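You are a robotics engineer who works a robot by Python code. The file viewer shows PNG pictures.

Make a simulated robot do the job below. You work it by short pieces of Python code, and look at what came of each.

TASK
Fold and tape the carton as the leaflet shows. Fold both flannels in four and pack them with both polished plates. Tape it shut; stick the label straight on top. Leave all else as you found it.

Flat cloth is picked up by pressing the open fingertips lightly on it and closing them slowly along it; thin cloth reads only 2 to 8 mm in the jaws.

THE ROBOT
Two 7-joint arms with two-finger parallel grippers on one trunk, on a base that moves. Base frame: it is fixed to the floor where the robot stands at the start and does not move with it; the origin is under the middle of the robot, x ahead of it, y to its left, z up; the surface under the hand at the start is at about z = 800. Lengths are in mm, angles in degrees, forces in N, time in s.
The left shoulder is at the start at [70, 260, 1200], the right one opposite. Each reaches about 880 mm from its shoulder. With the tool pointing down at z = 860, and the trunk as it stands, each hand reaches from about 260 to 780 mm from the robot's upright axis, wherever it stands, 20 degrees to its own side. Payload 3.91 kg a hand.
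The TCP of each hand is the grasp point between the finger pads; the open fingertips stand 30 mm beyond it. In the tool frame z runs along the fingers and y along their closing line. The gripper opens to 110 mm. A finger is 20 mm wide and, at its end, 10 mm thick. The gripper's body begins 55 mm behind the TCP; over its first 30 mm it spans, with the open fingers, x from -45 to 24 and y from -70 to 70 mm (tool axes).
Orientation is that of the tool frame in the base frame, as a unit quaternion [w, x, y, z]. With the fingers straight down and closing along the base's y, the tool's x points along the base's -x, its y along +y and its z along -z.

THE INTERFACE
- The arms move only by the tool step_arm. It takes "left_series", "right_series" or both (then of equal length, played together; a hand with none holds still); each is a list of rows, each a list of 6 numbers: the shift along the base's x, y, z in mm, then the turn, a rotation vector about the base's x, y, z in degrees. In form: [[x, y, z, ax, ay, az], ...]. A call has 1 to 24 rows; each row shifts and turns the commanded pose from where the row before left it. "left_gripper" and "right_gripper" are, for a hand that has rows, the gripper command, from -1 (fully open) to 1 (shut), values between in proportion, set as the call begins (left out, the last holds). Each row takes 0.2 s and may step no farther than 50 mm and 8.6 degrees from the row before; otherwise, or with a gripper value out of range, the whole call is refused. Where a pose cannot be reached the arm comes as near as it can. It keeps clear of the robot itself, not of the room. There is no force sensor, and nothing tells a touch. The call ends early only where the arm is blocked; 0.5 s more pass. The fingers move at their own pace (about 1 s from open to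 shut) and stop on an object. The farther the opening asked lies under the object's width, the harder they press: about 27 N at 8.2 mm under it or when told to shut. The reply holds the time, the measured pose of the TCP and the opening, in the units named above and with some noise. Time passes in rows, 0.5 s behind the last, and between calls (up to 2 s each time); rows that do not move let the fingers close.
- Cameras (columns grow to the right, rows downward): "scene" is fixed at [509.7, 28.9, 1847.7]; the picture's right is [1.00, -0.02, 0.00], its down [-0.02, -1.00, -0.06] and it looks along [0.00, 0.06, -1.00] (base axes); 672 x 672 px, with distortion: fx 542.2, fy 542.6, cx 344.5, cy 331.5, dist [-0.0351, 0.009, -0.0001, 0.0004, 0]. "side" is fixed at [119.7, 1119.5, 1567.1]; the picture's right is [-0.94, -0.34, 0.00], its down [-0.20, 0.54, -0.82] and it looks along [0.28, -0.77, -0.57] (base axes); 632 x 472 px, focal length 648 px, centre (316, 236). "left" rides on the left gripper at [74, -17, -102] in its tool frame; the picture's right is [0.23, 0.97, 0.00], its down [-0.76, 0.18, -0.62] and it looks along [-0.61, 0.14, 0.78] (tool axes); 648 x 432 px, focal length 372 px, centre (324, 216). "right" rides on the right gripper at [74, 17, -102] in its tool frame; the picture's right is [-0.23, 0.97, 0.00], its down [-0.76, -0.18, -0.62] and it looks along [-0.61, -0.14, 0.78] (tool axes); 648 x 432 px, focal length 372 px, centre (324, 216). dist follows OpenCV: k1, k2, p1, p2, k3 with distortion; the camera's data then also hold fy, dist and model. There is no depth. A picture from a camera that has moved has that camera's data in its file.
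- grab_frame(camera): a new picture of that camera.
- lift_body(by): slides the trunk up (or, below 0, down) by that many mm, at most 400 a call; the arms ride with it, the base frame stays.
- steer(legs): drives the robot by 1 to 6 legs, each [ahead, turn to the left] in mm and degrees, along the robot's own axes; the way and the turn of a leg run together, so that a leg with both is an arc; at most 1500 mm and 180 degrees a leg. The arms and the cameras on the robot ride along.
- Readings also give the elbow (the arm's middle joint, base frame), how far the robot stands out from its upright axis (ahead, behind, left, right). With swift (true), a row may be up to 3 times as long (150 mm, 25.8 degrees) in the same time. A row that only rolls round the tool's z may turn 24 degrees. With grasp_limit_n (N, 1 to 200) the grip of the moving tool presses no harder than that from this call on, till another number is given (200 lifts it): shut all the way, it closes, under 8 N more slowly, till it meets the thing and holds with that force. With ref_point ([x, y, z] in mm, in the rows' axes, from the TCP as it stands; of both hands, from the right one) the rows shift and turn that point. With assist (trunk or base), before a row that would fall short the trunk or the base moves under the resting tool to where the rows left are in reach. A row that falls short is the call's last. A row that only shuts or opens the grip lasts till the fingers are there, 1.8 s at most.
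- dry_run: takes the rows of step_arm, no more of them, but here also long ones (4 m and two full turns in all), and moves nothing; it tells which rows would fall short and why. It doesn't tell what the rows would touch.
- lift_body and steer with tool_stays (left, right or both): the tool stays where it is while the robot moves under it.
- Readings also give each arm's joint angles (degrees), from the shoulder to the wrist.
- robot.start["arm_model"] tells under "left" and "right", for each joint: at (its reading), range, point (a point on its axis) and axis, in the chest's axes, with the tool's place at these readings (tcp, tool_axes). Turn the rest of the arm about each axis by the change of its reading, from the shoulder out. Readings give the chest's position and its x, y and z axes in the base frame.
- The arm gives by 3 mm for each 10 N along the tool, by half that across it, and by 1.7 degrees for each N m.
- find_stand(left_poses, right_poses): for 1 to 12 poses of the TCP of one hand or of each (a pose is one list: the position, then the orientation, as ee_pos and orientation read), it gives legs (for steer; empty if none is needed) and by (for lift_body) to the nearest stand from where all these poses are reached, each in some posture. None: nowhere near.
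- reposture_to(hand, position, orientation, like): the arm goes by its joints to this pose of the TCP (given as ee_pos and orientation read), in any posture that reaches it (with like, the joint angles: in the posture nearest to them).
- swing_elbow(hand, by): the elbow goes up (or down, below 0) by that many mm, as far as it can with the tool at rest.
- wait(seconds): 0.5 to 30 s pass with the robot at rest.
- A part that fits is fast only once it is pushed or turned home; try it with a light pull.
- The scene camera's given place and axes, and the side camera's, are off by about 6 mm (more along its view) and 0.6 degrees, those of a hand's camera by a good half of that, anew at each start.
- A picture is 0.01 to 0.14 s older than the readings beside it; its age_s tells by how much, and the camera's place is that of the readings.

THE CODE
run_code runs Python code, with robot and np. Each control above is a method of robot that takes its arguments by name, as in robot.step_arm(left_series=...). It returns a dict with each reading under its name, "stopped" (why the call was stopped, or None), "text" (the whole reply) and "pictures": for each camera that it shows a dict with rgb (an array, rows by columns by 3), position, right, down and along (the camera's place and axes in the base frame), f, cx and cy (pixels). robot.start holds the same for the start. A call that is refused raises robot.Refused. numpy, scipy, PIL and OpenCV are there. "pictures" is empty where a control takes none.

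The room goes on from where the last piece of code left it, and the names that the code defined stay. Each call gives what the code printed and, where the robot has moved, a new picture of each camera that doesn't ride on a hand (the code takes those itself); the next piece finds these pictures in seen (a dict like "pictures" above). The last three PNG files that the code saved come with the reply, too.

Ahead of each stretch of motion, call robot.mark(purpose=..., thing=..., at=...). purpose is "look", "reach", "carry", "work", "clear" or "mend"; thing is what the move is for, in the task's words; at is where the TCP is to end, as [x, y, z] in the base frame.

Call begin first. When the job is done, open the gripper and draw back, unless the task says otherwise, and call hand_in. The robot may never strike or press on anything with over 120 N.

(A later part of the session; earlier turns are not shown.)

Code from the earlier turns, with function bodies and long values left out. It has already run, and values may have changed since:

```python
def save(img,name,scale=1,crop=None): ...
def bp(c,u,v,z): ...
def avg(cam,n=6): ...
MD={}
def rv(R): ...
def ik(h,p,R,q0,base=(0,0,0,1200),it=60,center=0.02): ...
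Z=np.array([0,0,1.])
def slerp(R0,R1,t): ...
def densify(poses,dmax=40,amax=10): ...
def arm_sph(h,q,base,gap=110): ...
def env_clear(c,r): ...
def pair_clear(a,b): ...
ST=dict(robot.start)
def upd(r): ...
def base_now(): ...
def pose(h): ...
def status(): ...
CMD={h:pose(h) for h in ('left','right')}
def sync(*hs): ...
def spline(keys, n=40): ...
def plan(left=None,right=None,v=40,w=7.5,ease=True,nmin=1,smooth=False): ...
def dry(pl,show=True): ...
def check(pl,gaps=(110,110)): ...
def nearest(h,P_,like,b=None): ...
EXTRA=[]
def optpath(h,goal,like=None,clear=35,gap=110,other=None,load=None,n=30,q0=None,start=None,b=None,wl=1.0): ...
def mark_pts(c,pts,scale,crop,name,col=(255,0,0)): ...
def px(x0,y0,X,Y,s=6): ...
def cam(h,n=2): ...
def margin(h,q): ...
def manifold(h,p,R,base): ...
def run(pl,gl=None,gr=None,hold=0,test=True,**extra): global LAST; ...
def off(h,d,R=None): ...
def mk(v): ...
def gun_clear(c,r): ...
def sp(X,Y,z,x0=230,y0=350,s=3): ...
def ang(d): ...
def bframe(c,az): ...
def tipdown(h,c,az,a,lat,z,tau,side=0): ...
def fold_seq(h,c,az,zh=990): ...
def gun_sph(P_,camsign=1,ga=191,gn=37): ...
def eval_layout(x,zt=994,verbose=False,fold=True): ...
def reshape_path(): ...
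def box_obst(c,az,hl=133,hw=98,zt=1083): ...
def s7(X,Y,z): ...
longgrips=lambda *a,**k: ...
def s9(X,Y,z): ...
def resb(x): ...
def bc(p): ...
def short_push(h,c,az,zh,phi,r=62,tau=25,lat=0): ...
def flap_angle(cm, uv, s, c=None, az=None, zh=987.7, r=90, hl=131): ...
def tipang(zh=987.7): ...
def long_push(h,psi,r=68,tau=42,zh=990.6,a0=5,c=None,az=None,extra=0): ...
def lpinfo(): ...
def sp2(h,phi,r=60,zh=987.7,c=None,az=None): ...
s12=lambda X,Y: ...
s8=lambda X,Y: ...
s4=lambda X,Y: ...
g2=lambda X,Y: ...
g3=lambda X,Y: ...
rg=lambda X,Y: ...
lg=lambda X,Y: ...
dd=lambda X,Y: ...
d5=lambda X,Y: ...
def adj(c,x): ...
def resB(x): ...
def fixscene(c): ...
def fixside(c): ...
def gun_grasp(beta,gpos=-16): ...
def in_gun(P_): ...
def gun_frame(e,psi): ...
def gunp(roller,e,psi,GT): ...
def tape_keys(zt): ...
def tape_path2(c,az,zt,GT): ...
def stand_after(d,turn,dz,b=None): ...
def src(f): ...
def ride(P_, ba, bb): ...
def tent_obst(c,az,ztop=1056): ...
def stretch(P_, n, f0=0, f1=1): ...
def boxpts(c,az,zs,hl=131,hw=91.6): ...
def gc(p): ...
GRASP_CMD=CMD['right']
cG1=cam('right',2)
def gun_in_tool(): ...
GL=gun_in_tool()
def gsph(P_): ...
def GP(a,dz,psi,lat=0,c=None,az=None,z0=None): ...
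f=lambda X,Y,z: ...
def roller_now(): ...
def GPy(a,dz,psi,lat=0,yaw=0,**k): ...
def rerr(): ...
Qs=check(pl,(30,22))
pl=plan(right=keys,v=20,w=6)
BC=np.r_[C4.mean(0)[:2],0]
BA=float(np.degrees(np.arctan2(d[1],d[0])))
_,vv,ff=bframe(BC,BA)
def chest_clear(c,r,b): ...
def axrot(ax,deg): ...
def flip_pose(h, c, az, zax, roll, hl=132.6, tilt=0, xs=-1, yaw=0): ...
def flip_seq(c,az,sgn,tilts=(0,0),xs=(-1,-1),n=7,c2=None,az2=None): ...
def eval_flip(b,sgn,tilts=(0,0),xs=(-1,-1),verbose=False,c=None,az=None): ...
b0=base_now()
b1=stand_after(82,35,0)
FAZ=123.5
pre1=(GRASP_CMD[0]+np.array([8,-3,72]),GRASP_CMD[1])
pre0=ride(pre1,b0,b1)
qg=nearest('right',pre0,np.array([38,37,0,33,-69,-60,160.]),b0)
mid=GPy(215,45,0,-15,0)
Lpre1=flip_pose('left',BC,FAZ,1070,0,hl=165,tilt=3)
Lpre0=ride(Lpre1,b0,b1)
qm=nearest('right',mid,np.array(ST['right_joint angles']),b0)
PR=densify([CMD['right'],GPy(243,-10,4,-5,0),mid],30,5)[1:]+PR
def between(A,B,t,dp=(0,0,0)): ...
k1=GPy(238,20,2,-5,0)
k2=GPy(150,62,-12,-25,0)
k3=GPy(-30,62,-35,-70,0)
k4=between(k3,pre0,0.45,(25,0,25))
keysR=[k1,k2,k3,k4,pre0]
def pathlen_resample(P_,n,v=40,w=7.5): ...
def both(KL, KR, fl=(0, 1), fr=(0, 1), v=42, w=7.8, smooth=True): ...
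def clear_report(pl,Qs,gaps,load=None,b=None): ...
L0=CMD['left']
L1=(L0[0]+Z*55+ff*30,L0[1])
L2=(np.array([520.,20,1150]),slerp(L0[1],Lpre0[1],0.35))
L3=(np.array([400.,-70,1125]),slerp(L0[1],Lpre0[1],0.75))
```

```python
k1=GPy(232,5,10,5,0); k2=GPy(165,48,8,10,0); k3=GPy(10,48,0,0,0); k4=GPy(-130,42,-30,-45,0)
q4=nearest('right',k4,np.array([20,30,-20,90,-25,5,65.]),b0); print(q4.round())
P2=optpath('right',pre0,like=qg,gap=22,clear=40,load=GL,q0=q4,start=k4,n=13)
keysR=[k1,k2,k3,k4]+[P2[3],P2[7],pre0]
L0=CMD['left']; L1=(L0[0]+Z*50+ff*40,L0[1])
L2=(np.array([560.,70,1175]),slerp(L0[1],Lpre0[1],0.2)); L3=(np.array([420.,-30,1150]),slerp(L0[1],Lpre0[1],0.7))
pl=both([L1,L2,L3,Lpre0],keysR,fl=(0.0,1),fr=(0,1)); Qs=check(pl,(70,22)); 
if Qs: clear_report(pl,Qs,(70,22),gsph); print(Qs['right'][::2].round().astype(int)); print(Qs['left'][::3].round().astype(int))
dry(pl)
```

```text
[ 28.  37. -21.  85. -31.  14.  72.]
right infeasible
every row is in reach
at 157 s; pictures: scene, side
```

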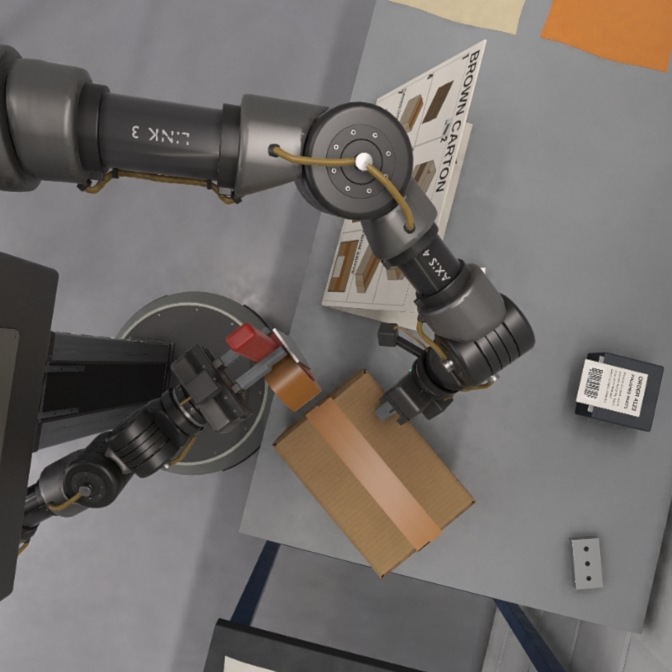

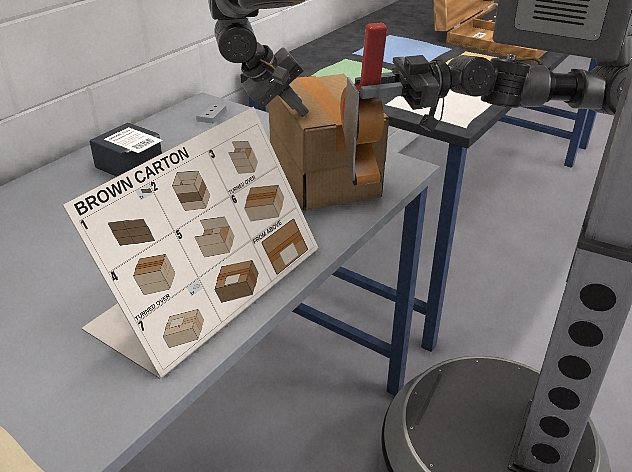

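```python
def track(h,poses,b=None,q0=None):
    b=b or base_now(); q=np.array(ST[h+'_joint angles'] if q0 is None else q0,float); Q=[];E=[]
    rg=MD[h]['rg'].copy(); MD[h]['rg'][1,0]=-6.5
    try:
        for P_ in poses:
            q,ep,er=ik(h,*P_,q,b,it=18,center=0.01); Q.append(q);E.append(ep+er)
    finally: MD[h]['rg'][:]=rg
    return np.array(Q),np.array(E)
def chk(pl,gaps=(70,70),load=None,loadL=None,b=None,show=True,q0=None):
    b=b or base_now(); n=len(next(iter(pl.values()))); Qs={}; mn={}
    for h in ('left','right'):
        if h in pl: Qs[h],E=track(h,pl[h],b,None if q0 is None else q0[h]); mn['ikerr'+h[0]]=(-round(E.max()),int(E.argmax()))
        else: Qs[h]=np.array([ST[h+'_joint angles'] if q0 is None else q0[h]]*n,float)
    for i in range(n):
        S={'L':arm_sph('left',Qs['left'][i],b,gaps[0]),'R':arm_sph('right',Qs['right'][i],b,gaps[1])}
        d={'pair':pair_clear(S['L'],S['R'])}
        for k,s in S.items():
            d.update({k+a:v for a,v in env_clear(*s).items()}); d[k+'chest']=chest_clear(s[0][:28],s[1][:28],b)
            for nm,f in OBST.items(): d[k+nm]=f(*s)
        for ld,h,o in ((load,'right','L'),(loadL,'left','R')):
            if ld is None: continue
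            g=ld(pl[h][i] if h in pl else CMD[h]); d['load-arm']=min(d.get('load-arm',1e9),pair_clear(g,S[o])); d['loadchest'+h[0]]=chest_clear(*g,b)
            d.update({'load'+h[0]+a:v for a,v in env_clear(*g).items()})
            for nm,f in OBST.items(): d['load'+h[0]+nm]=f(*g)
        for k,v in d.items():
            if v<mn.get(k,(1e9,))[0]: mn[k]=(round(v),i)
    if show: print('n',n,{k:v for k,v in mn.items() if v[0]<60 and not (k.startswith('ikerr') and v[0]>-2)},{h:(round(margin(h,Qs[h]).min()),np.round(Qs[h][-1]).astype(int).tolist()) for h in pl})
    return Qs
OBST={'box':box_obst(BC,BA,133,93,993)}
Qs=chk(pl,(70,22),load=gsph)
print(Qs['right'][::2].round().astype(int)); print(Qs['left'][::3].round().astype(int))
for t in np.linspace(0,1,8):
    b=stand_after(82*t,35*t,0); l=arm_sph('left',Qs['left'][-1],b,70)
    print(round(OBST['box'](*l)),round(env_clear(*l)['leaflet']))
```

```text
n 36 {'Lleaflet': (39, 1), 'Lbox': (5, 0), 'Rchest': (48, 2), 'load-arm': (35, 5), 'loadrtable2': (52, 35), 'loadrbox': (29, 13)} {'left': (16, [28, 23, -89, 107, 6, 6, 29]), 'right': (1, [42, 39, -11, 30, -69, -51, 169])}
[[-21  -6 -40 120  -7 -19 -24]
 [-13  -6 -42 130  -7 -35 -18]
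 [  1   3 -36 131 -13 -39   6]
 [ 10  15 -30 128 -20 -33  27]
 [ 16  23 -25 121 -24 -22  41]
 [ 20  29 -21 111 -28 -10  55]
 [ 24  32 -18  97 -32   2  63]
 [ 26  34 -15  85 -37  11  71]
 [ 25  37 -12  85 -40   5  84]
 [ 24  39 -11  84 -45  -1  96]
 [ 25  41 -10  81 -51  -5 108]
 [ 25  42 -10  79 -55 -12 119]
 [ 26  43 -11  75 -59 -19 128]
 [ 29  43 -12  67 -64 -25 137]
 [ 30  43 -13  63 -67 -32 147]
 [ 32  42 -12  57 -69 -38 157]
 [ 36  40 -12  47 -71 -44 165]
 [ 40  39 -12  34 -70 -50 169]]
[[  78    9 -109   54  -61   40   96]
 [  83   10 -110   53  -64   45   94]
 [  85   23 -101   71  -64   37   97]
 [  86   33  -95   86  -62   33  100]
 [  84   43  -90  100  -56   28  102]
 [  78   48  -87  110  -47   21  100]
 [  71   51  -86  119  -37   11   96]
 [  62   50  -85  125  -26    2   87]
 [  53   47  -85  127  -16   -4   74]
 [  44   41  -86  126   -8   -7   58]
 [  36   34  -87  121   -1   -5   44]
 [  30   26  -89  112    5    1   33]]
48 187
47 184
52 178
60 170
63 153
65 134
68 122
75 115
at 157 s; pictures: none, as the robot has not moved
```

```python
robot.mark(purpose='carry',thing='tape gun',at=[float(x) for x in GRASP_CMD[0]])
def run2(pl,parts,**kw):
    # parts: list of (row count, gl, gr); consecutive calls
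    r=dry(pl,False)
    if 'every row is in reach' not in r['text']: print('NOT RUN:',r['text']); return False
    a=0;n=len(next(iter(pl.values())))
    for k,gl,gr in parts:
        b=n if k is None else a+k
        if not run({h:pl[h][a:b] for h in pl},gl=gl,gr=gr,test=False,**kw): return False
        a=b
    return True
print(run2(pl,[(18,None,None),(None,70,None)])); status()
cL=cam('left',2); save(cL,'a.png',1.2)
```

```text
err {'left': ([-0.0, -0.3, -0.3], 0.4, 0.0), 'right': ([-1.1, 0.5, -0.2], 0.1, 21.9)}
left joints allow a turn about the tool's z of: [270.0, -70.0]
right joints allow a turn about the tool's z of: [100.0, -290.0]
err {'left': ([-0.4, -0.3, -0.7], 0.3, 70.5), 'right': ([-2.2, 0.2, -0.9], 0.3, 21.9)}
left joints allow a turn about the tool's z of: [210.0, -150.0]
right joints allow a turn about the tool's z of: [220.0, -360.0]
True
left [ 326.7 -175.3 1067.7] z [-0.03, -1.0, 0.05] x [-0.0, -0.05, -1.0] gap 70.5 q [29, 23, -91, 107, 8, 5, 29]
right [ 479.5 -655.3  908.1] z [-0.0, -0.0, -1.0] x [0.66, 0.75, -0.0] gap 21.9 q [39, 38, -3, 33, -69, -58, 166]
base [45.7, -19.4, -7.8, 1425.9] t 165.9
at 166 s; pictures: scene, side, a.png
```

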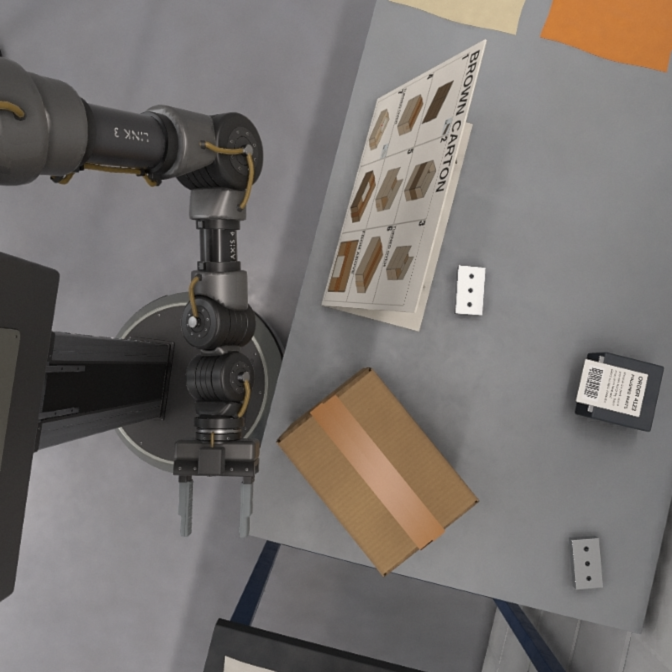

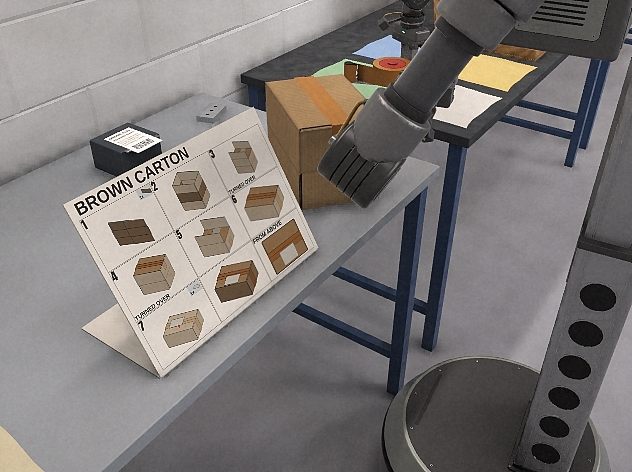

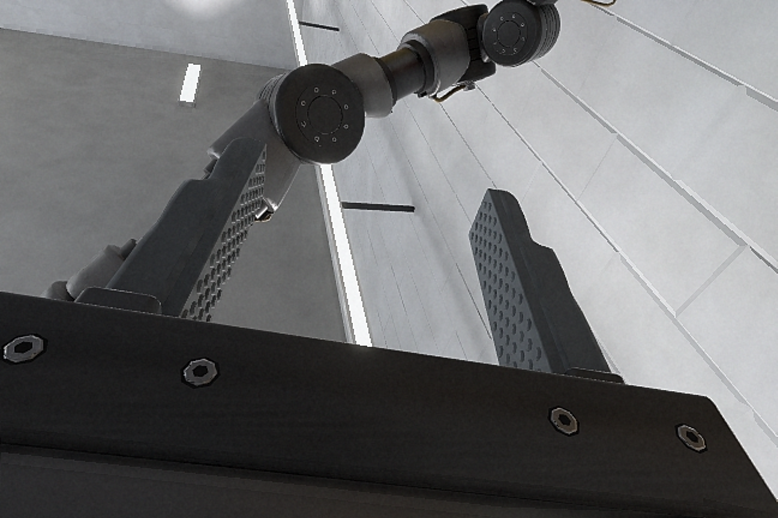

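```python
sD=fixscene(avg('scene',6))
robot.mark(purpose='carry',thing='tape gun',at=[float(x) for x in GRASP_CMD[0]])
r=upd(robot.steer(legs=[[82,35]])); sync(); status()
cR=cam('right',3); save(np.vstack([cG1['rgb'],cR['rgb']]),'a.png',1.2)
a=mark_pts(sD,boxpts(BC,BA,[990.6],132.6),4,(260,350,500,600),'b.png')
```

```text
left [ 446.7   28.1 1067.5] z [0.55, -0.83, 0.06] x [0.03, -0.05, -1.0] gap 70.5 q [29, 22, -91, 107, 8, 6, 29]
right [ 846.2 -277.7  908.3] z [0.0, 0.0, -1.0] x [0.11, 0.99, 0.0] gap 21.9 q [39, 38, -3, 33, -69, -57, 166]
base [126.8, -4.7, 27.1, 1425.9] t 168.4
at 168 s; pictures: scene, side, a.png, b.png
```

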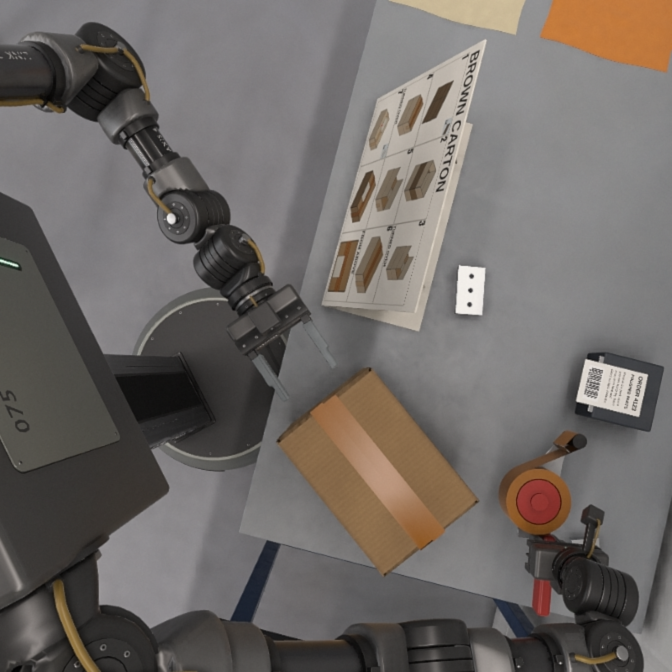

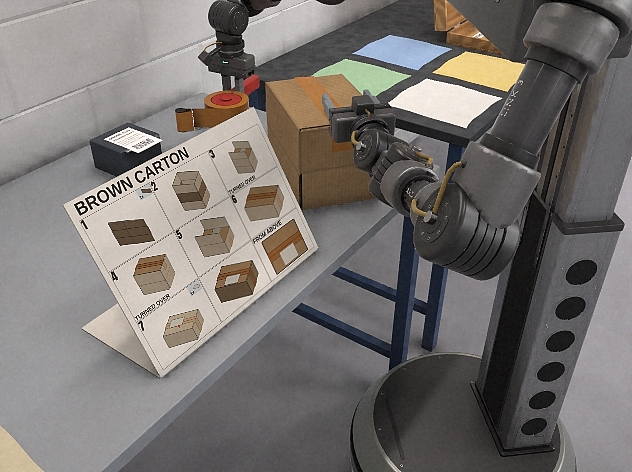

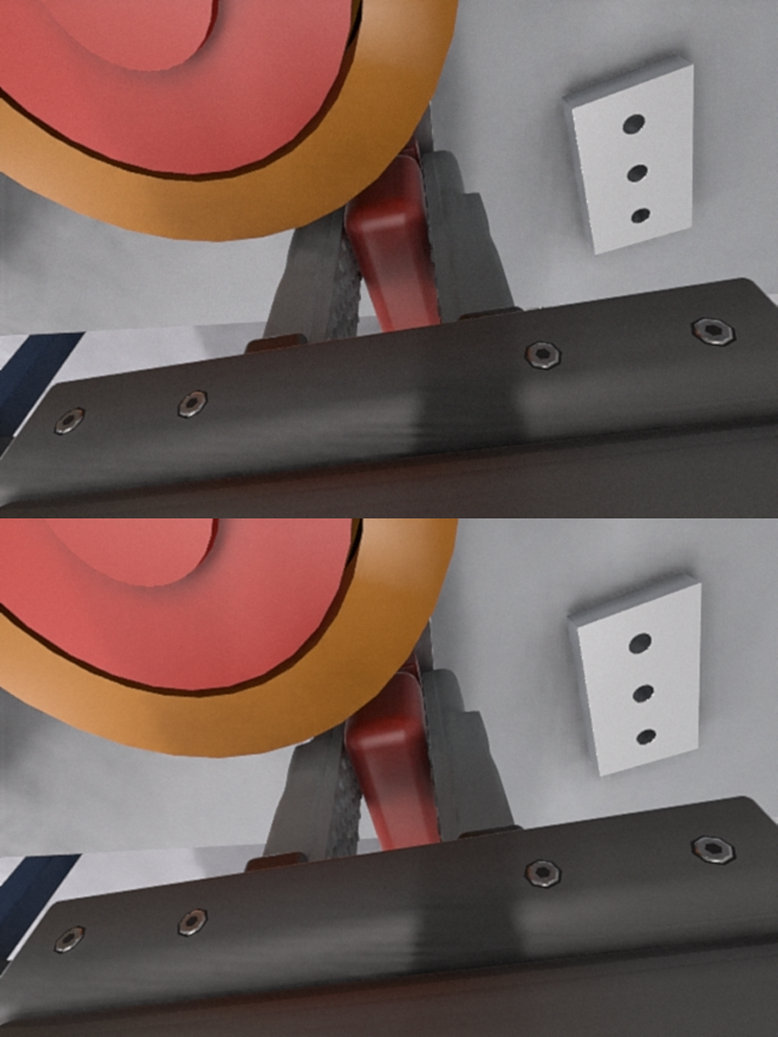

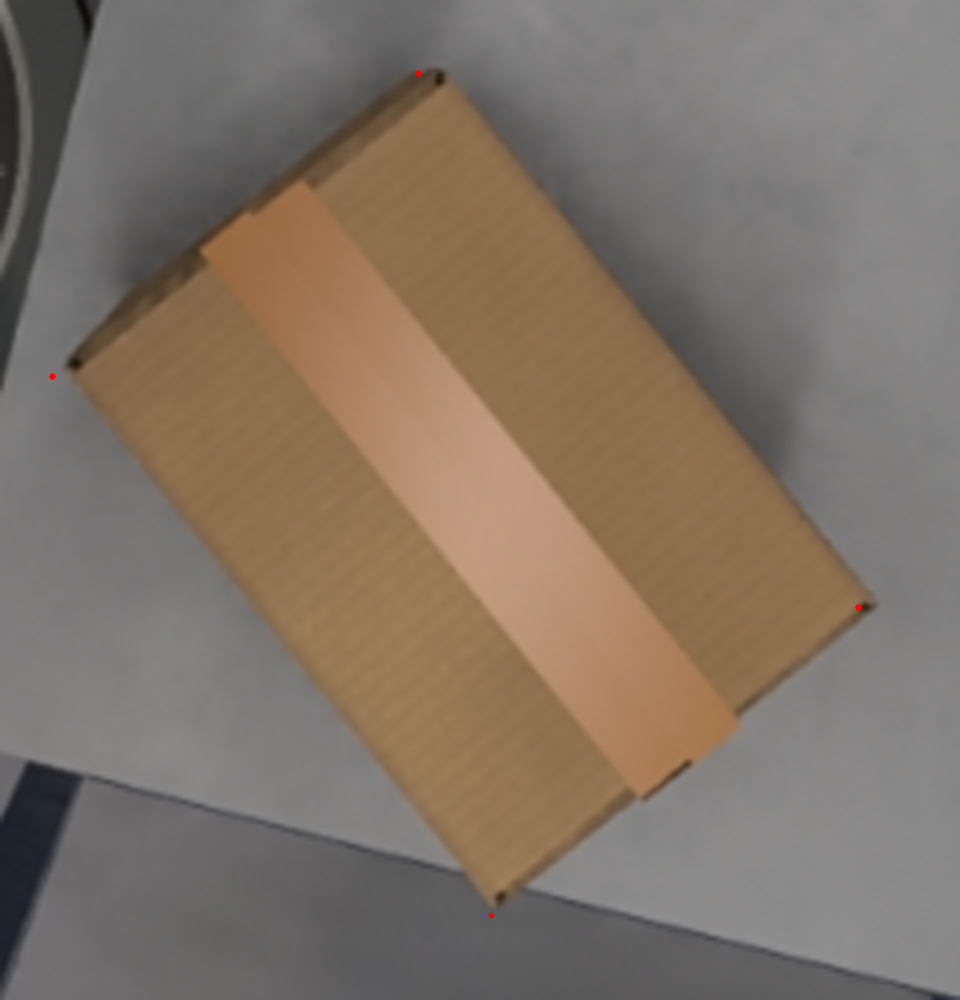

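```python
C4=np.array([bp(sD,*px(260,350,X,Y,4),989) for X,Y in [(440,69),(877,603),(497,908),(66,365)]])
BC=np.r_[C4.mean(0)[:2],0]; d=(C4[0]-C4[1]+C4[3]-C4[2]); BA=float(np.degrees(np.arctan2(d[1],d[0]))); _,vv,ff=bframe(BC,BA); print(BC,BA,[bc(p).round(1) for p in C4])
OBST={'box':box_obst(BC,BA,133,93,993)}
GD=(GRASP_CMD[0]+Z*0.3,GRASP_CMD[1])
pl=plan(right=[(GD[0]+Z*22,GD[1]),(GD[0]+Z*5,GD[1])],v=22); pl['right']+=[GD]
chk(pl,(70,22))
if run(pl):
    robot.mark(purpose='clear',thing='tape gun',at=[float(x) for x in GD[0]+Z*70])
    run({'right':[CMD['right']]},gr=52,test=False); status()
    cR=cam('right',2); save(cR,'a.png',1.2)
```

```text
[ 558.9 -132.3    0. ] 127.92906567009409 [array([131.2,  92.3, 989. ]), array([-133.9,   93.3,  989. ]), array([-131.1,  -93.3,  989. ]), array([133.8, -92.3, 989. ])]
n 6 {'Rtable': (3, 5)} {'right': (8, [40, 33, -4, 17, -46, -51, 144])}
err {'right': ([-0.7, -0.7, 0.3], 0.4, 21.9)}
right joints allow a turn about the tool's z of: [140.0, -320.0]
err {'right': ([-0.2, 0.2, 0.6], 0.3, 51.9)}
right joints allow a turn about the tool's z of: [140.0, -320.0]
left [ 445.9   27.5 1067.7] z [0.55, -0.83, 0.06] x [0.03, -0.05, -1.0] gap 70.5 q [29, 22, -91, 106, 8, 6, 29]
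right [ 839.2 -273.2  837.9] z [0.0, 0.0, -1.0] x [0.11, 0.99, 0.0] gap 51.9 q [39, 32, -3, 18, -46, -52, 143]
base [125.8, -5.4, 27.1, 1426.8] t 171.5
at 172 s; pictures: scene, side, a.png
```

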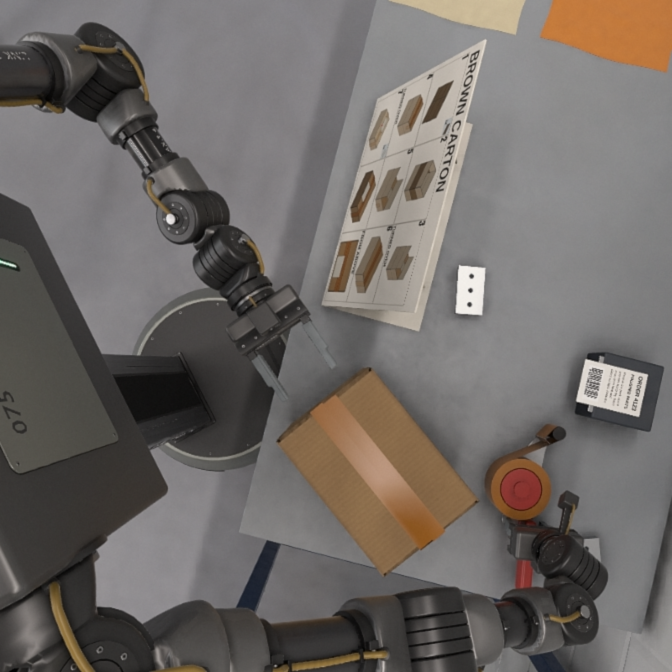

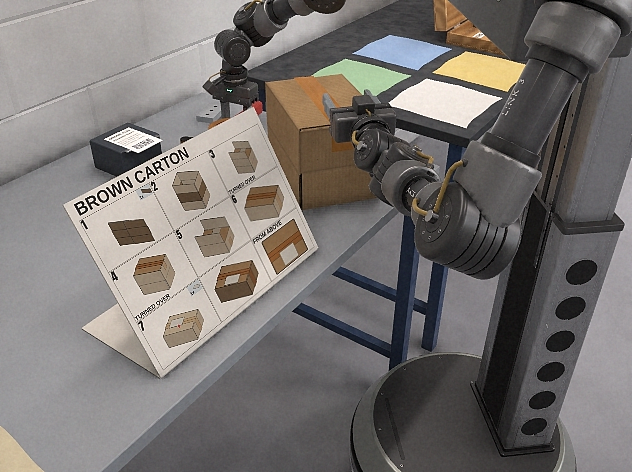

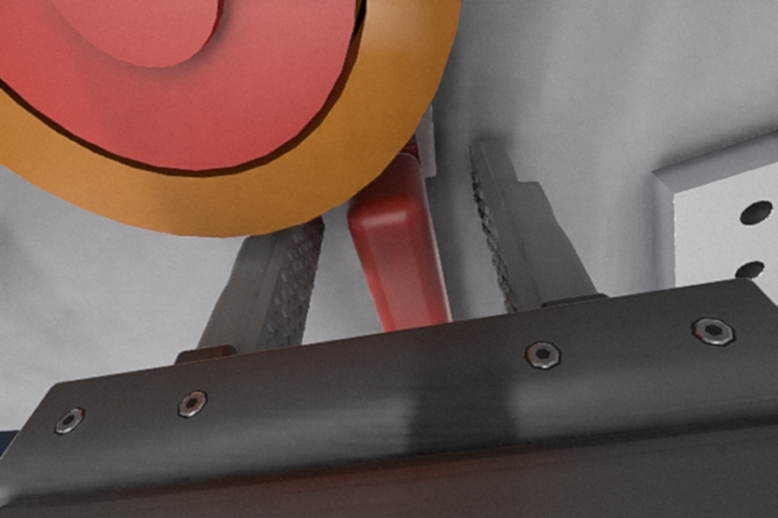

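```python
b1=base_now(); b2=(b1[0],b1[1],b1[2],b1[3]-150)
OBST['gun']=gun_clear
EXTRA[:]=[OBST['box'],gun_clear]
Rpre=flip_pose('right',BC,FAZ,1070,0,hl=160,tilt=3); Lpre=flip_pose('left',BC,FAZ,1070,0,hl=160,tilt=3)
qg=nearest('right',Rpre,np.array([51,69,-106,64,-20,101,16.]),b1); print(qg.round())
up=off('right',[4,-2,65]); qu=track('right',[up])[0][0]
P2=optpath('right',Rpre,like=qg,gap=70,clear=45,q0=qu,start=up,n=13)
print(np.array([np.r_[p,R[:,2]*100] for p,R in P2]).round())
pl=both([Lpre],[up,P2[2],P2[5],P2[8],Rpre],fl=(0.6,1)); Qs=chk(pl); dry(pl)
print(Qs['right'][::3].round().astype(int))
def flip_path(c,az,hl,c2=None,az2=None,z0=920,z1=873,zt_=975,n=60):
    c2=c if c2 is None else c2; az2=az if az2 is None else az2; out={'left':[],'right':[]}
    for t in np.linspace(0,1,n+1):
        ro=np.clip((t-0.08)/0.82,0,1); 
        # height keeps the lowest corner clear of the table
        out['left'].append(ro)
    return out
def flip_rows(c,az,hl,c2,az2,z0=920,z1=873,nroll=24):
    ks=[(c,az,z0+8,0),(c,az,z0+24,0),(c,az,z0+42,-3)]
    for k in range(1,nroll+1):
        t=k/nroll; ro=3+174*t
        low=max(92.5*abs(np.sin(np.radians(ro)))+120*np.cos(np.radians(ro)),92.5*abs(np.sin(np.radians(ro)))-73*np.cos(np.radians(ro)))
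        z=np.interp(ro,[3,25,60,100,140,160,177],[z0+42,974,972,950,945,930,902])
        ks.append((c+(c2-c)*t,az+(az2-az)*t,z,-ro)); assert z-low>815,(ro,z,low)
    ks+=[(c2,az2,z1+14,-180),(c2,az2,z1+5,-180)]
    return {h:[flip_pose(h,*k,hl=hl,tilt=3) for k in ks] for h in ('left','right')}
BC2=BC-vv*8
fl=flip_rows(BC,FAZ,129.5,BC2,FAZ)
q0={h:Qs[h][-1] for h in Qs}; ob=OBST.pop('box')
Q2=chk(fl,b=b2,q0=q0); OBST['box']=ob
print(Q2['right'][::4].round().astype(int)); print(Q2['left'][::4].round().astype(int))
```

```text
[  50.   66. -107.   55.  -11.  108.   24.]
[[ 851. -287.  921.    8.    9.  -99.]
 [ 844. -291.  934.   10.   20.  -98.]
 [ 830. -292.  943.    8.   31.  -95.]
 [ 815. -292.  950.    6.   43.  -90.]
 [ 799. -291.  959.    3.   55.  -83.]
 [ 784. -289.  969.   -0.   67.  -74.]
 [ 768. -288.  984.   -4.   78.  -63.]
 [ 750. -288. 1001.  -10.   86.  -50.]
 [ 729. -288. 1019.  -18.   92.  -35.]
 [ 707. -289. 1038.  -29.   93.  -21.]
 [ 684. -290. 1054.  -42.   91.   -7.]
 [ 664. -291. 1068.  -55.   83.    5.]]
n 31 {'Rtable': (21, 0), 'Rbox': (58, 21), 'Rgun': (5, 0)} {'left': (38, [28, 22, -89, 106, 6, 6, 29]), 'right': (0, [54, 65, -113, 54, -18, 109, 16])}
every row is in reach
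[[  39   34   -2   23  -51  -54  148]
 [  34   39    1   39  -72  -54  154]
 [  31   42    2   44  -77  -43  137]
 [  30   46    1   43  -81  -32  115]
 [  27   48    3   43  -84  -18   94]
 [  29   54  -16   39  -84    8   73]
 [  32   58  -32   36  -84   33   50]
 [  42   62  -69   40  -74   68   34]
 [  48   64  -92   47  -53   89   28]
 [  51   64 -105   50  -33  103   21]
 [  54   65 -113   54  -18  109   16]]
n 29 {'Ltable': (22, 0), 'Lleaflet': (20, 13), 'Rtable': (22, 0), 'Rgun': (23, 28)} {'left': (30, [42, 13, -112, 97, 25, 0, -140]), 'right': (7, [26, 60, -79, 49, 44, 108, -102])}
[[  55   68 -110   64  -21  102   15]
 [  61   74 -111   73  -13   99    9]
 [  58   74 -109   73    1   99   -6]
 [  53   73 -106   71   14  100  -24]
 [  47   72 -101   68   26  100  -43]
 [  41   71  -96   66   37  100  -61]
 [  33   68  -88   61   45  102  -83]
 [  26   60  -79   49   44  108 -102]]
[[  29   17  -88  104    5    3   30]
 [  33   18  -89  110    5   -3   16]
 [  37   18  -93  110    7   -3  -11]
 [  40   17  -97  109   10   -3  -38]
 [  42   17 -101  108   13   -4  -66]
 [  44   16 -104  108   16   -6  -94]
 [  45   15 -109  105   20   -6 -123]
 [  42   13 -112   97   25    0 -140]]
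at 172 s; pictures: scene, side
```

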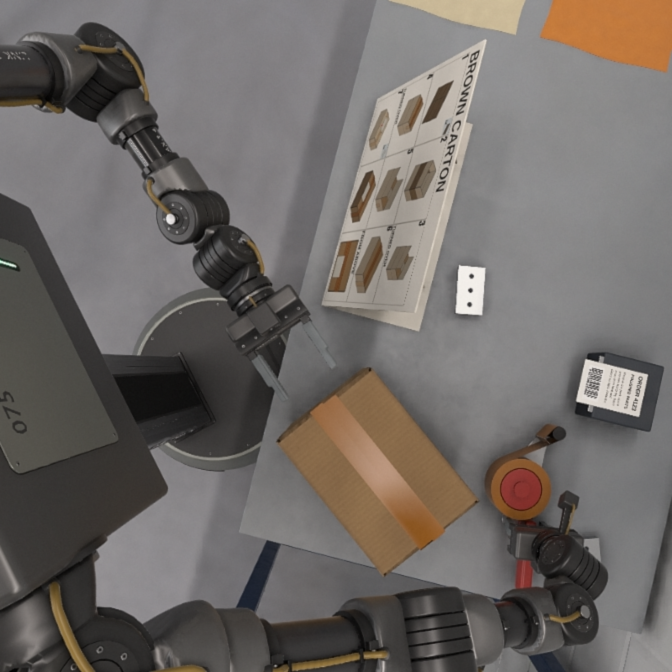

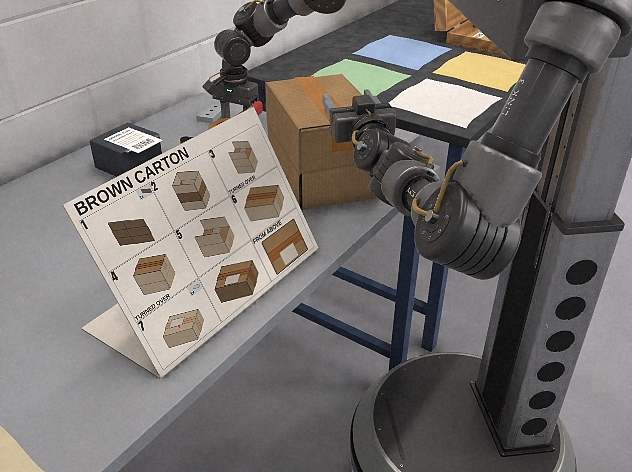

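```python
robot.mark(purpose='reach',thing='carton (turn it over)',at=[float(x) for x in flip_pose('right',BC,FAZ,920,0,hl=130,tilt=3)[0]])
ok=run2(pl,[(8,None,None),(None,None,70)]); status()
b=base_now(); b2=(b[0],b[1],b[2],b[3]-150)
q0={h:np.array(ST[h+'_joint angles']) for h in ('left','right')}
for h in q0:
    s=arm_sph(h,q0[h],b2,70); print(h,{k:round(v) for k,v in env_clear(*s).items()},round(OBST['box'](*s)),round(gun_clear(*s)))
```

```text
err {'left': ([-1.0, -0.6, 0.3], 0.1, 70.5), 'right': ([-0.0, -0.3, -0.3], 0.4, 51.9)}
left joints allow a turn about the tool's z of: [210.0, -150.0]
right joints allow a turn about the tool's z of: [280.0, -340.0]
err {'left': ([-1.1, 0.6, 0.3], 0.2, 70.5), 'right': ([-0.2, -0.2, 0.2], 0.2, 69.9)}
left joints allow a turn about the tool's z of: [220.0, -150.0]
right joints allow a turn about the tool's z of: [120.0, -220.0]
left [ 452.7   27.1 1068.7] z [0.55, -0.83, 0.06] x [0.03, -0.05, -1.0] gap 70.5 q [29, 22, -90, 106, 8, 6, 30]
right [ 663.8 -291.4 1068.6] z [-0.55, 0.83, 0.05] x [-0.02, 0.04, -1.0] gap 69.9 q [53, 65, -111, 55, -15, 109, 19]
base [125.6, -5.5, 27.1, 1425.8] t 179.9
left {'table': 19, 'table2': 478, 'leaflet': 43} 22 339
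right {'table': 15, 'table2': 115, 'leaflet': 375} 21 36
at 180 s; pictures: scene, side
```

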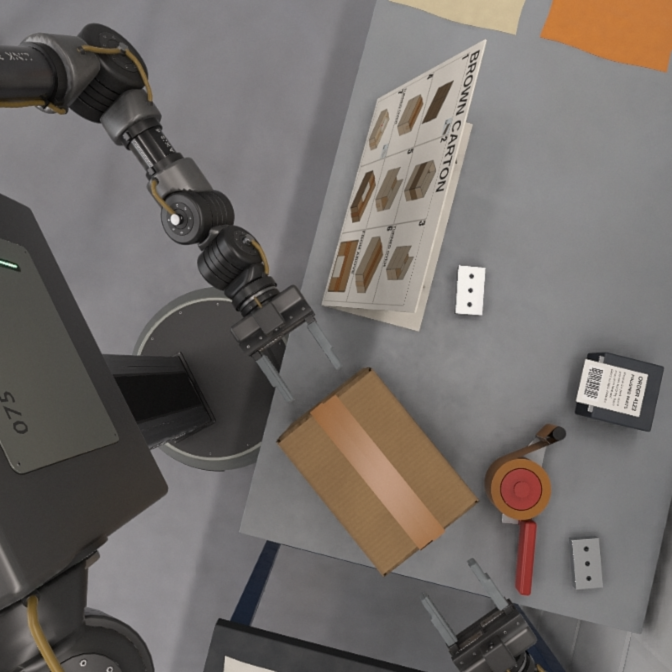

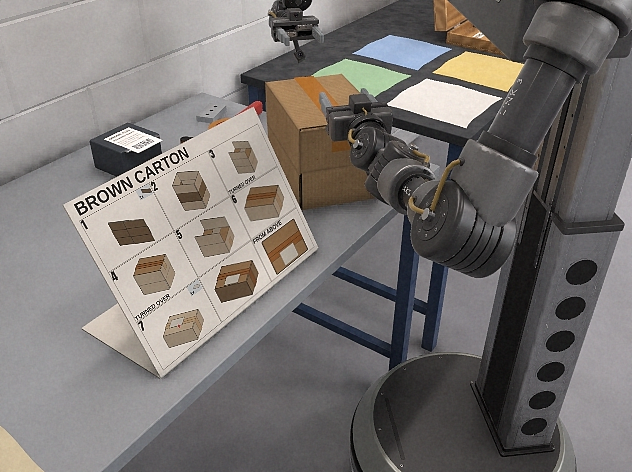

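```python
r=upd(robot.lift_body(by=-146)); sync(); status()
cR=cam('right',3); cL=cam('left',3); save(cR,'a.png',1.5); save(cL,'b.png',1.5)
```

```text
left [452.4  27.1 923.7] z [0.55, -0.83, 0.06] x [0.03, -0.05, -1.0] gap 70.5 q [29, 22, -91, 106, 8, 5, 30]
right [ 663.3 -291.9  923.1] z [-0.55, 0.83, 0.05] x [-0.03, 0.04, -1.0] gap 69.9 q [54, 65, -112, 55, -16, 109, 18]
base [125.3, -5.3, 27.1, 1279.6] t 182.3
at 182 s; pictures: scene, side, a.png, b.png
```

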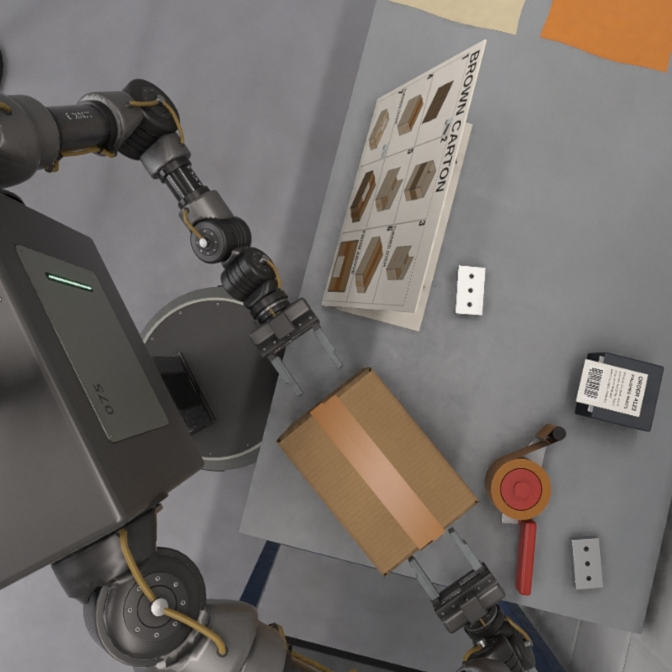

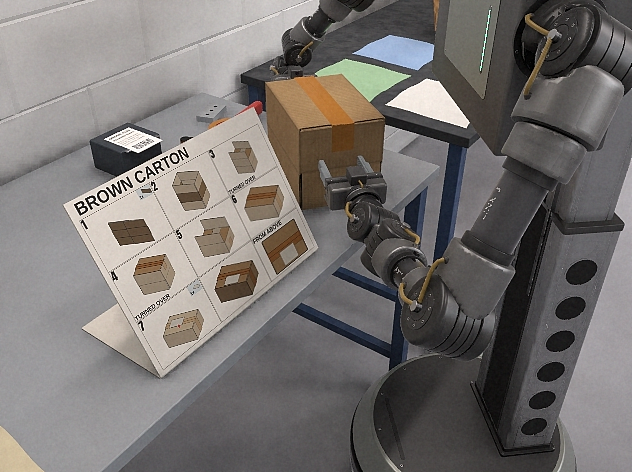

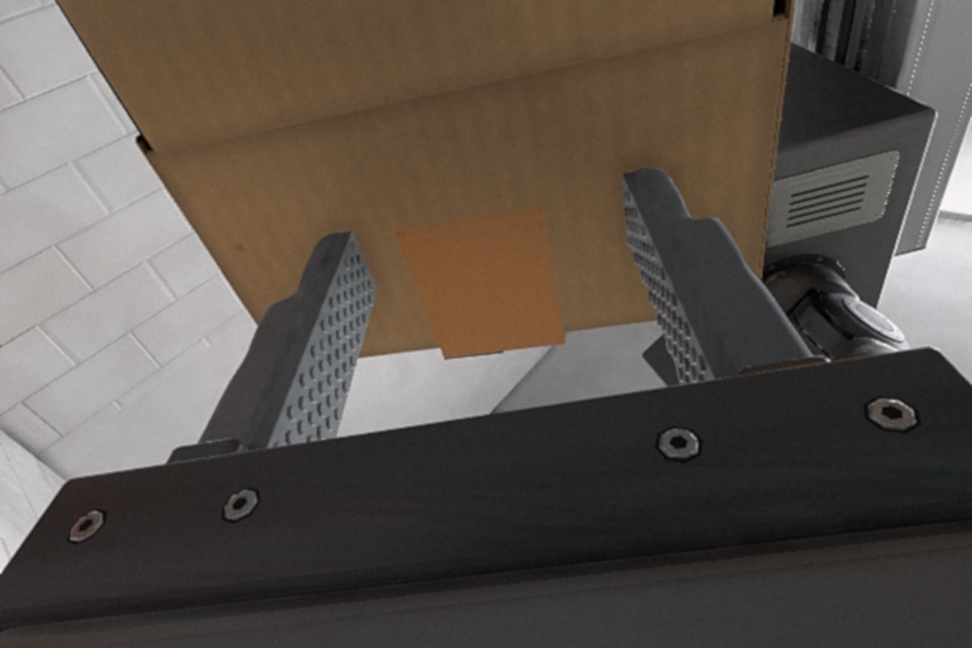

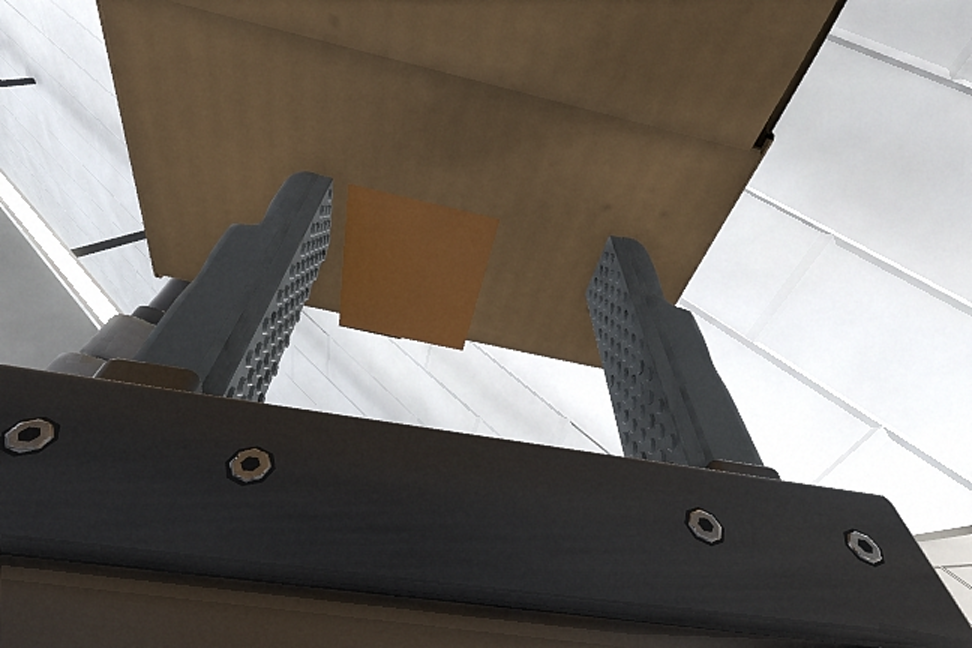

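```python
ZA=922
def both_flip(*k,**kw): return {h:flip_pose(h,*k,tilt=3,**kw) for h in ('left','right')}
A1=both_flip(BC,FAZ,ZA,0,hl=138); A2=both_flip(BC,FAZ,ZA,0,hl=128.8)
pl={h:[between(CMD[h],A1[h],0.5),A1[h]]+[between(A1[h],A2[h],t) for t in (0.35,0.7,1)] for h in A1}
print(run(pl)); 
def ferr():
    for h in ('left','right'):
        p,R=pose(h); d=CMD[h][1].T@(p-CMD[h][0]); w=np.degrees(rv(CMD[h][1].T@R)); print(h,'tool d',d.round(1),'rot',w.round(2))
ferr()
fl=flip_rows(BC,FAZ,128.8,BC2,FAZ,z0=ZA,z1=ZA-46.8); ob=OBST.pop('box'); chk(fl); OBST['box']=ob; dry(fl)
cR=cam('right',2); cL=cam('left',2); save(np.vstack([cL['rgb'],cR['rgb']]),'a.png',1.2)
```

```text
err {'left': ([-0.1, 5.7, -0.5], 1.7, 71.1), 'right': ([1.3, -4.9, -0.2], 1.0, 70.7)}
left joints allow a turn about the tool's z of: [220.0, -160.0]
right joints allow a turn about the tool's z of: [130.0, -230.0]
True
left tool d [ 0.3  3.1 -4.8] rot [-1.5  0.2  0.6]
right tool d [-0.   1.6 -4.8] rot [-0.9  0.1  0.4]
n 29 {'Ltable': (24, 0), 'Lleaflet': (20, 13), 'Rtable': (24, 0), 'Rgun': (24, 28)} {'left': (29, [43, 12, -114, 97, 26, 0, -139]), 'right': (6, [26, 60, -78, 48, 45, 109, -100])}
every row is in reach
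at 184 s; pictures: scene, side, a.png
```

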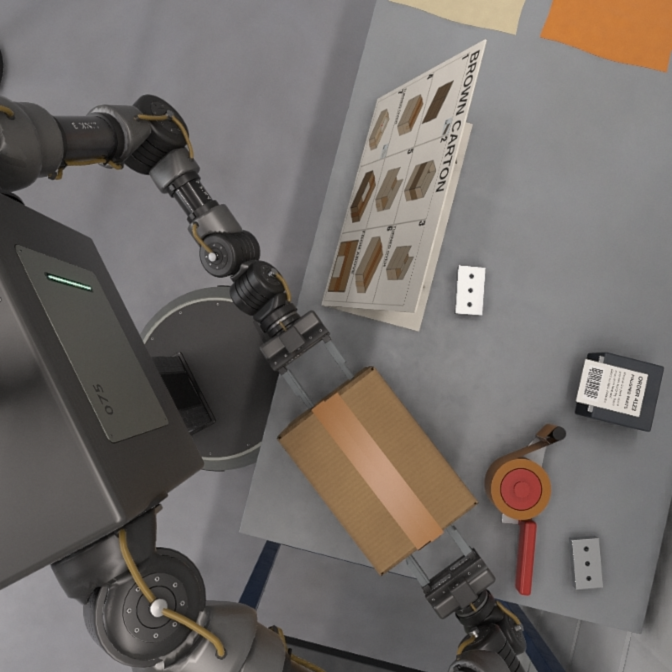

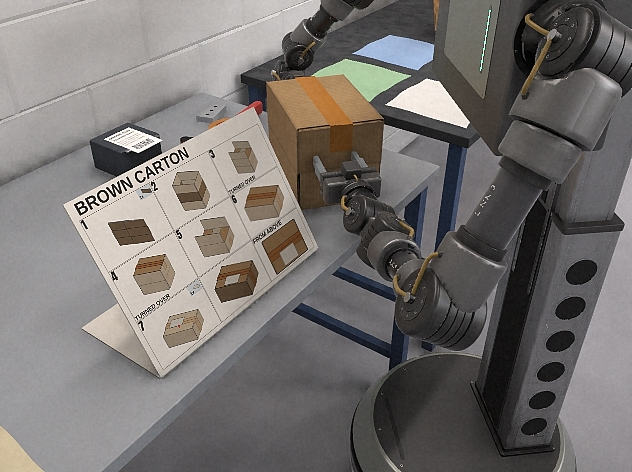

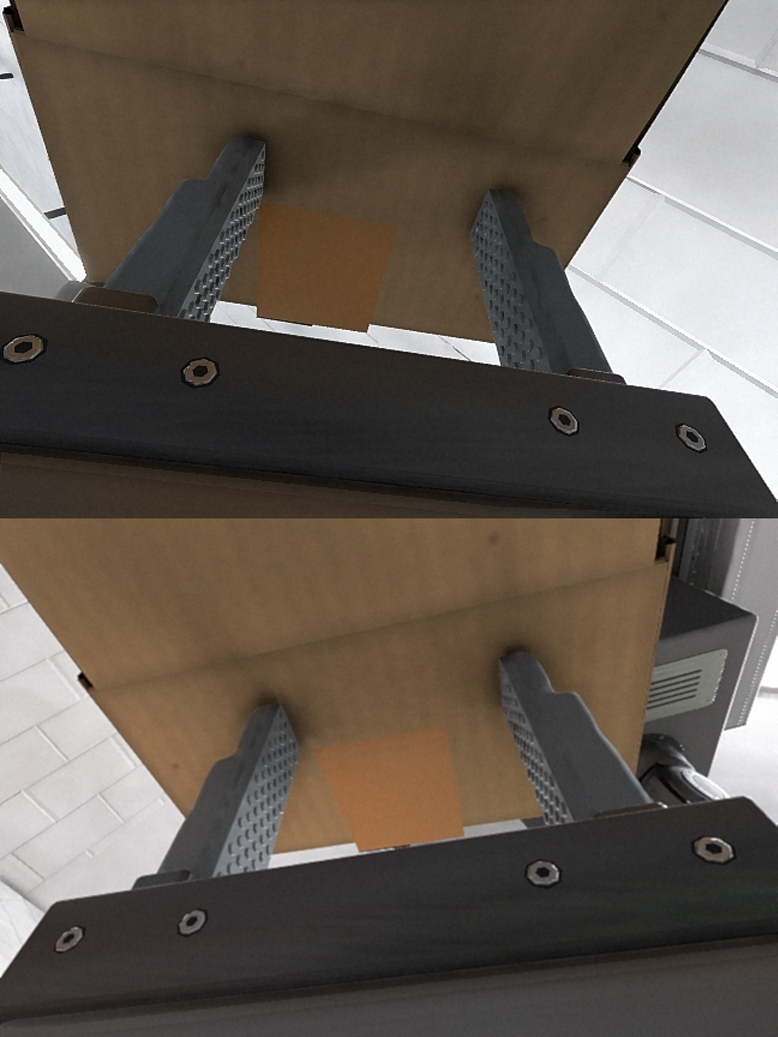

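```python
robot.mark(purpose='work',thing='carton (turn it over)',at=[float(x) for x in fl['right'][-1][0]])
print(run({h:fl[h][:15] for h in fl})); ferr(); status()
cR=cam('right',2); cL=cam('left',2); save(np.vstack([cL['rgb'],cR['rgb']]),'a.png',1.2)
```

```text
err {'left': ([-0.5, 3.7, 1.1], 1.3, 71.1), 'right': ([3.6, -5.6, -1.3], 1.6, 70.9)}
left joints allow a turn about the tool's z of: [130.0, -240.0]
right joints allow a turn about the tool's z of: [230.0, -150.0]
True
left tool d [ 1.4  1.1 -3.5] rot [-1.2  0.5  0.3]
right tool d [-0.4  1.3 -6.6] rot [-1.6  0.1  0.3]
left [474.2   1.9 956.6] z [0.51, -0.86, 0.02] x [0.86, 0.52, 0.01] gap 71.1 q [42, 17, -101, 108, 14, -2, -52]
right [ 654.2 -273.   954.2] z [-0.59, 0.8, -0.03] x [0.8, 0.59, -0.01] gap 70.9 q [49, 72, -104, 68, 25, 100, -30]
base [125.9, -5.4, 27.1, 1280.5] t 187.1
at 187 s; pictures: scene, side, a.png
```

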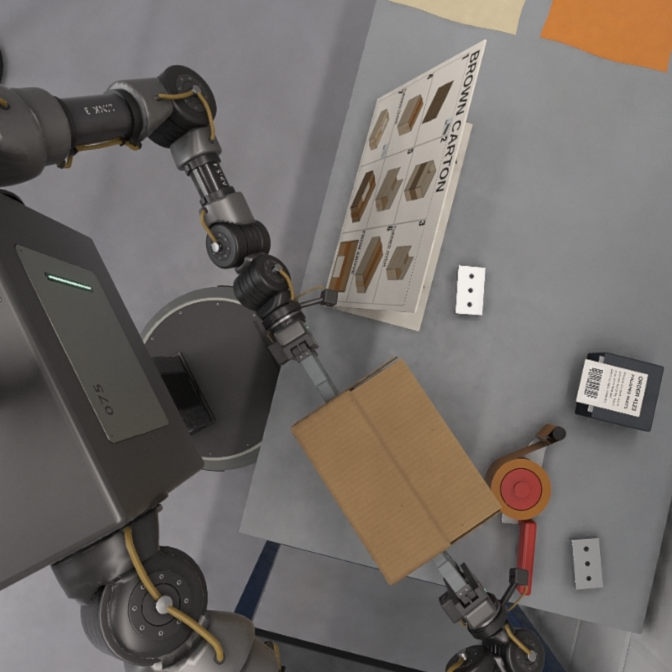

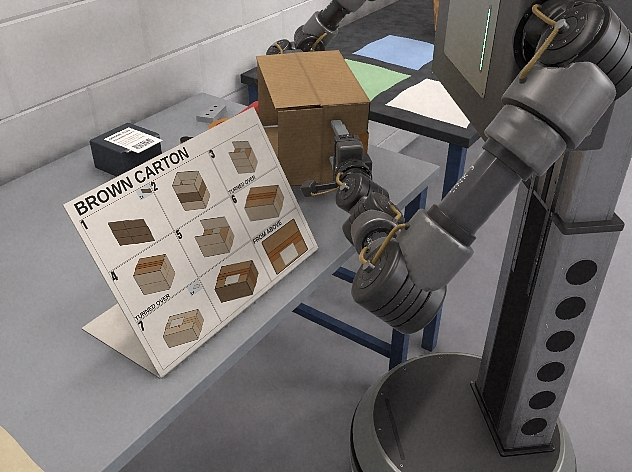

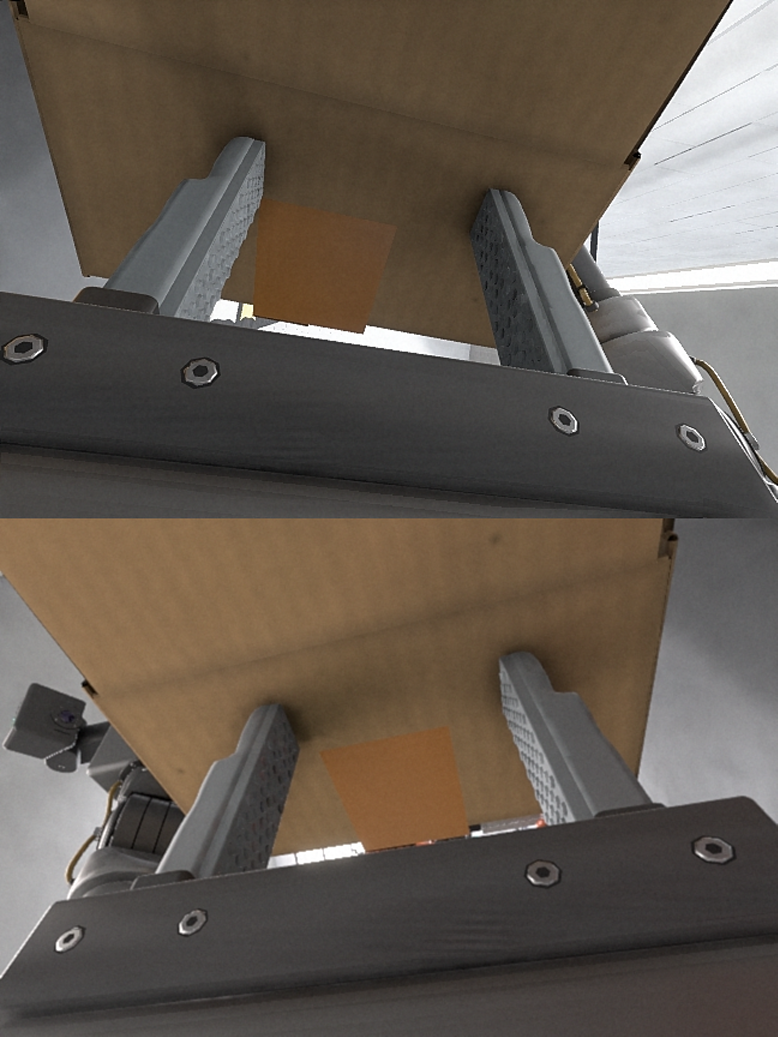

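```python
E=both_flip(BC2,FAZ,874,-180,hl=128.8); E2=both_flip(BC2,FAZ,870.8,-180,hl=128.8)
pl={h:fl[h][15:]+[E[h],E2[h]] for h in fl}
print(run(pl)); ferr(); status()
cR=cam('right',2); cL=cam('left',2); save(np.vstack([cL['rgb'],cR['rgb']]),'a.png',1.2)
```

```text
err {'left': ([-2.8, 2.6, 1.5], 1.7, 70.9), 'right': ([4.7, -3.9, 1.3], 1.8, 70.7)}
left joints allow a turn about the tool's z of: [50.0, -350.0]
right joints allow a turn about the tool's z of: [310.0, -40.0]
True
left tool d [ 1.3  0.9 -3.8] rot [-1.5  0.7  0.1]
right tool d [ 1.   1.7 -5.9] rot [-1.8 -0.  -0. ]
left [473.1  -3.2 873.9] z [0.53, -0.85, -0.04] x [0.02, -0.03, 1.0] gap 70.9 q [44, 12, -117, 94, 29, 3, -138]
right [ 656.4 -275.4  873.7] z [-0.52, 0.85, -0.05] x [-0.03, 0.04, 1.0] gap 70.7 q [25, 59, -77, 46, 42, 108, -104]
base [125.6, -5.0, 27.1, 1280.5] t 190.6
at 191 s; pictures: scene, side, a.png
```

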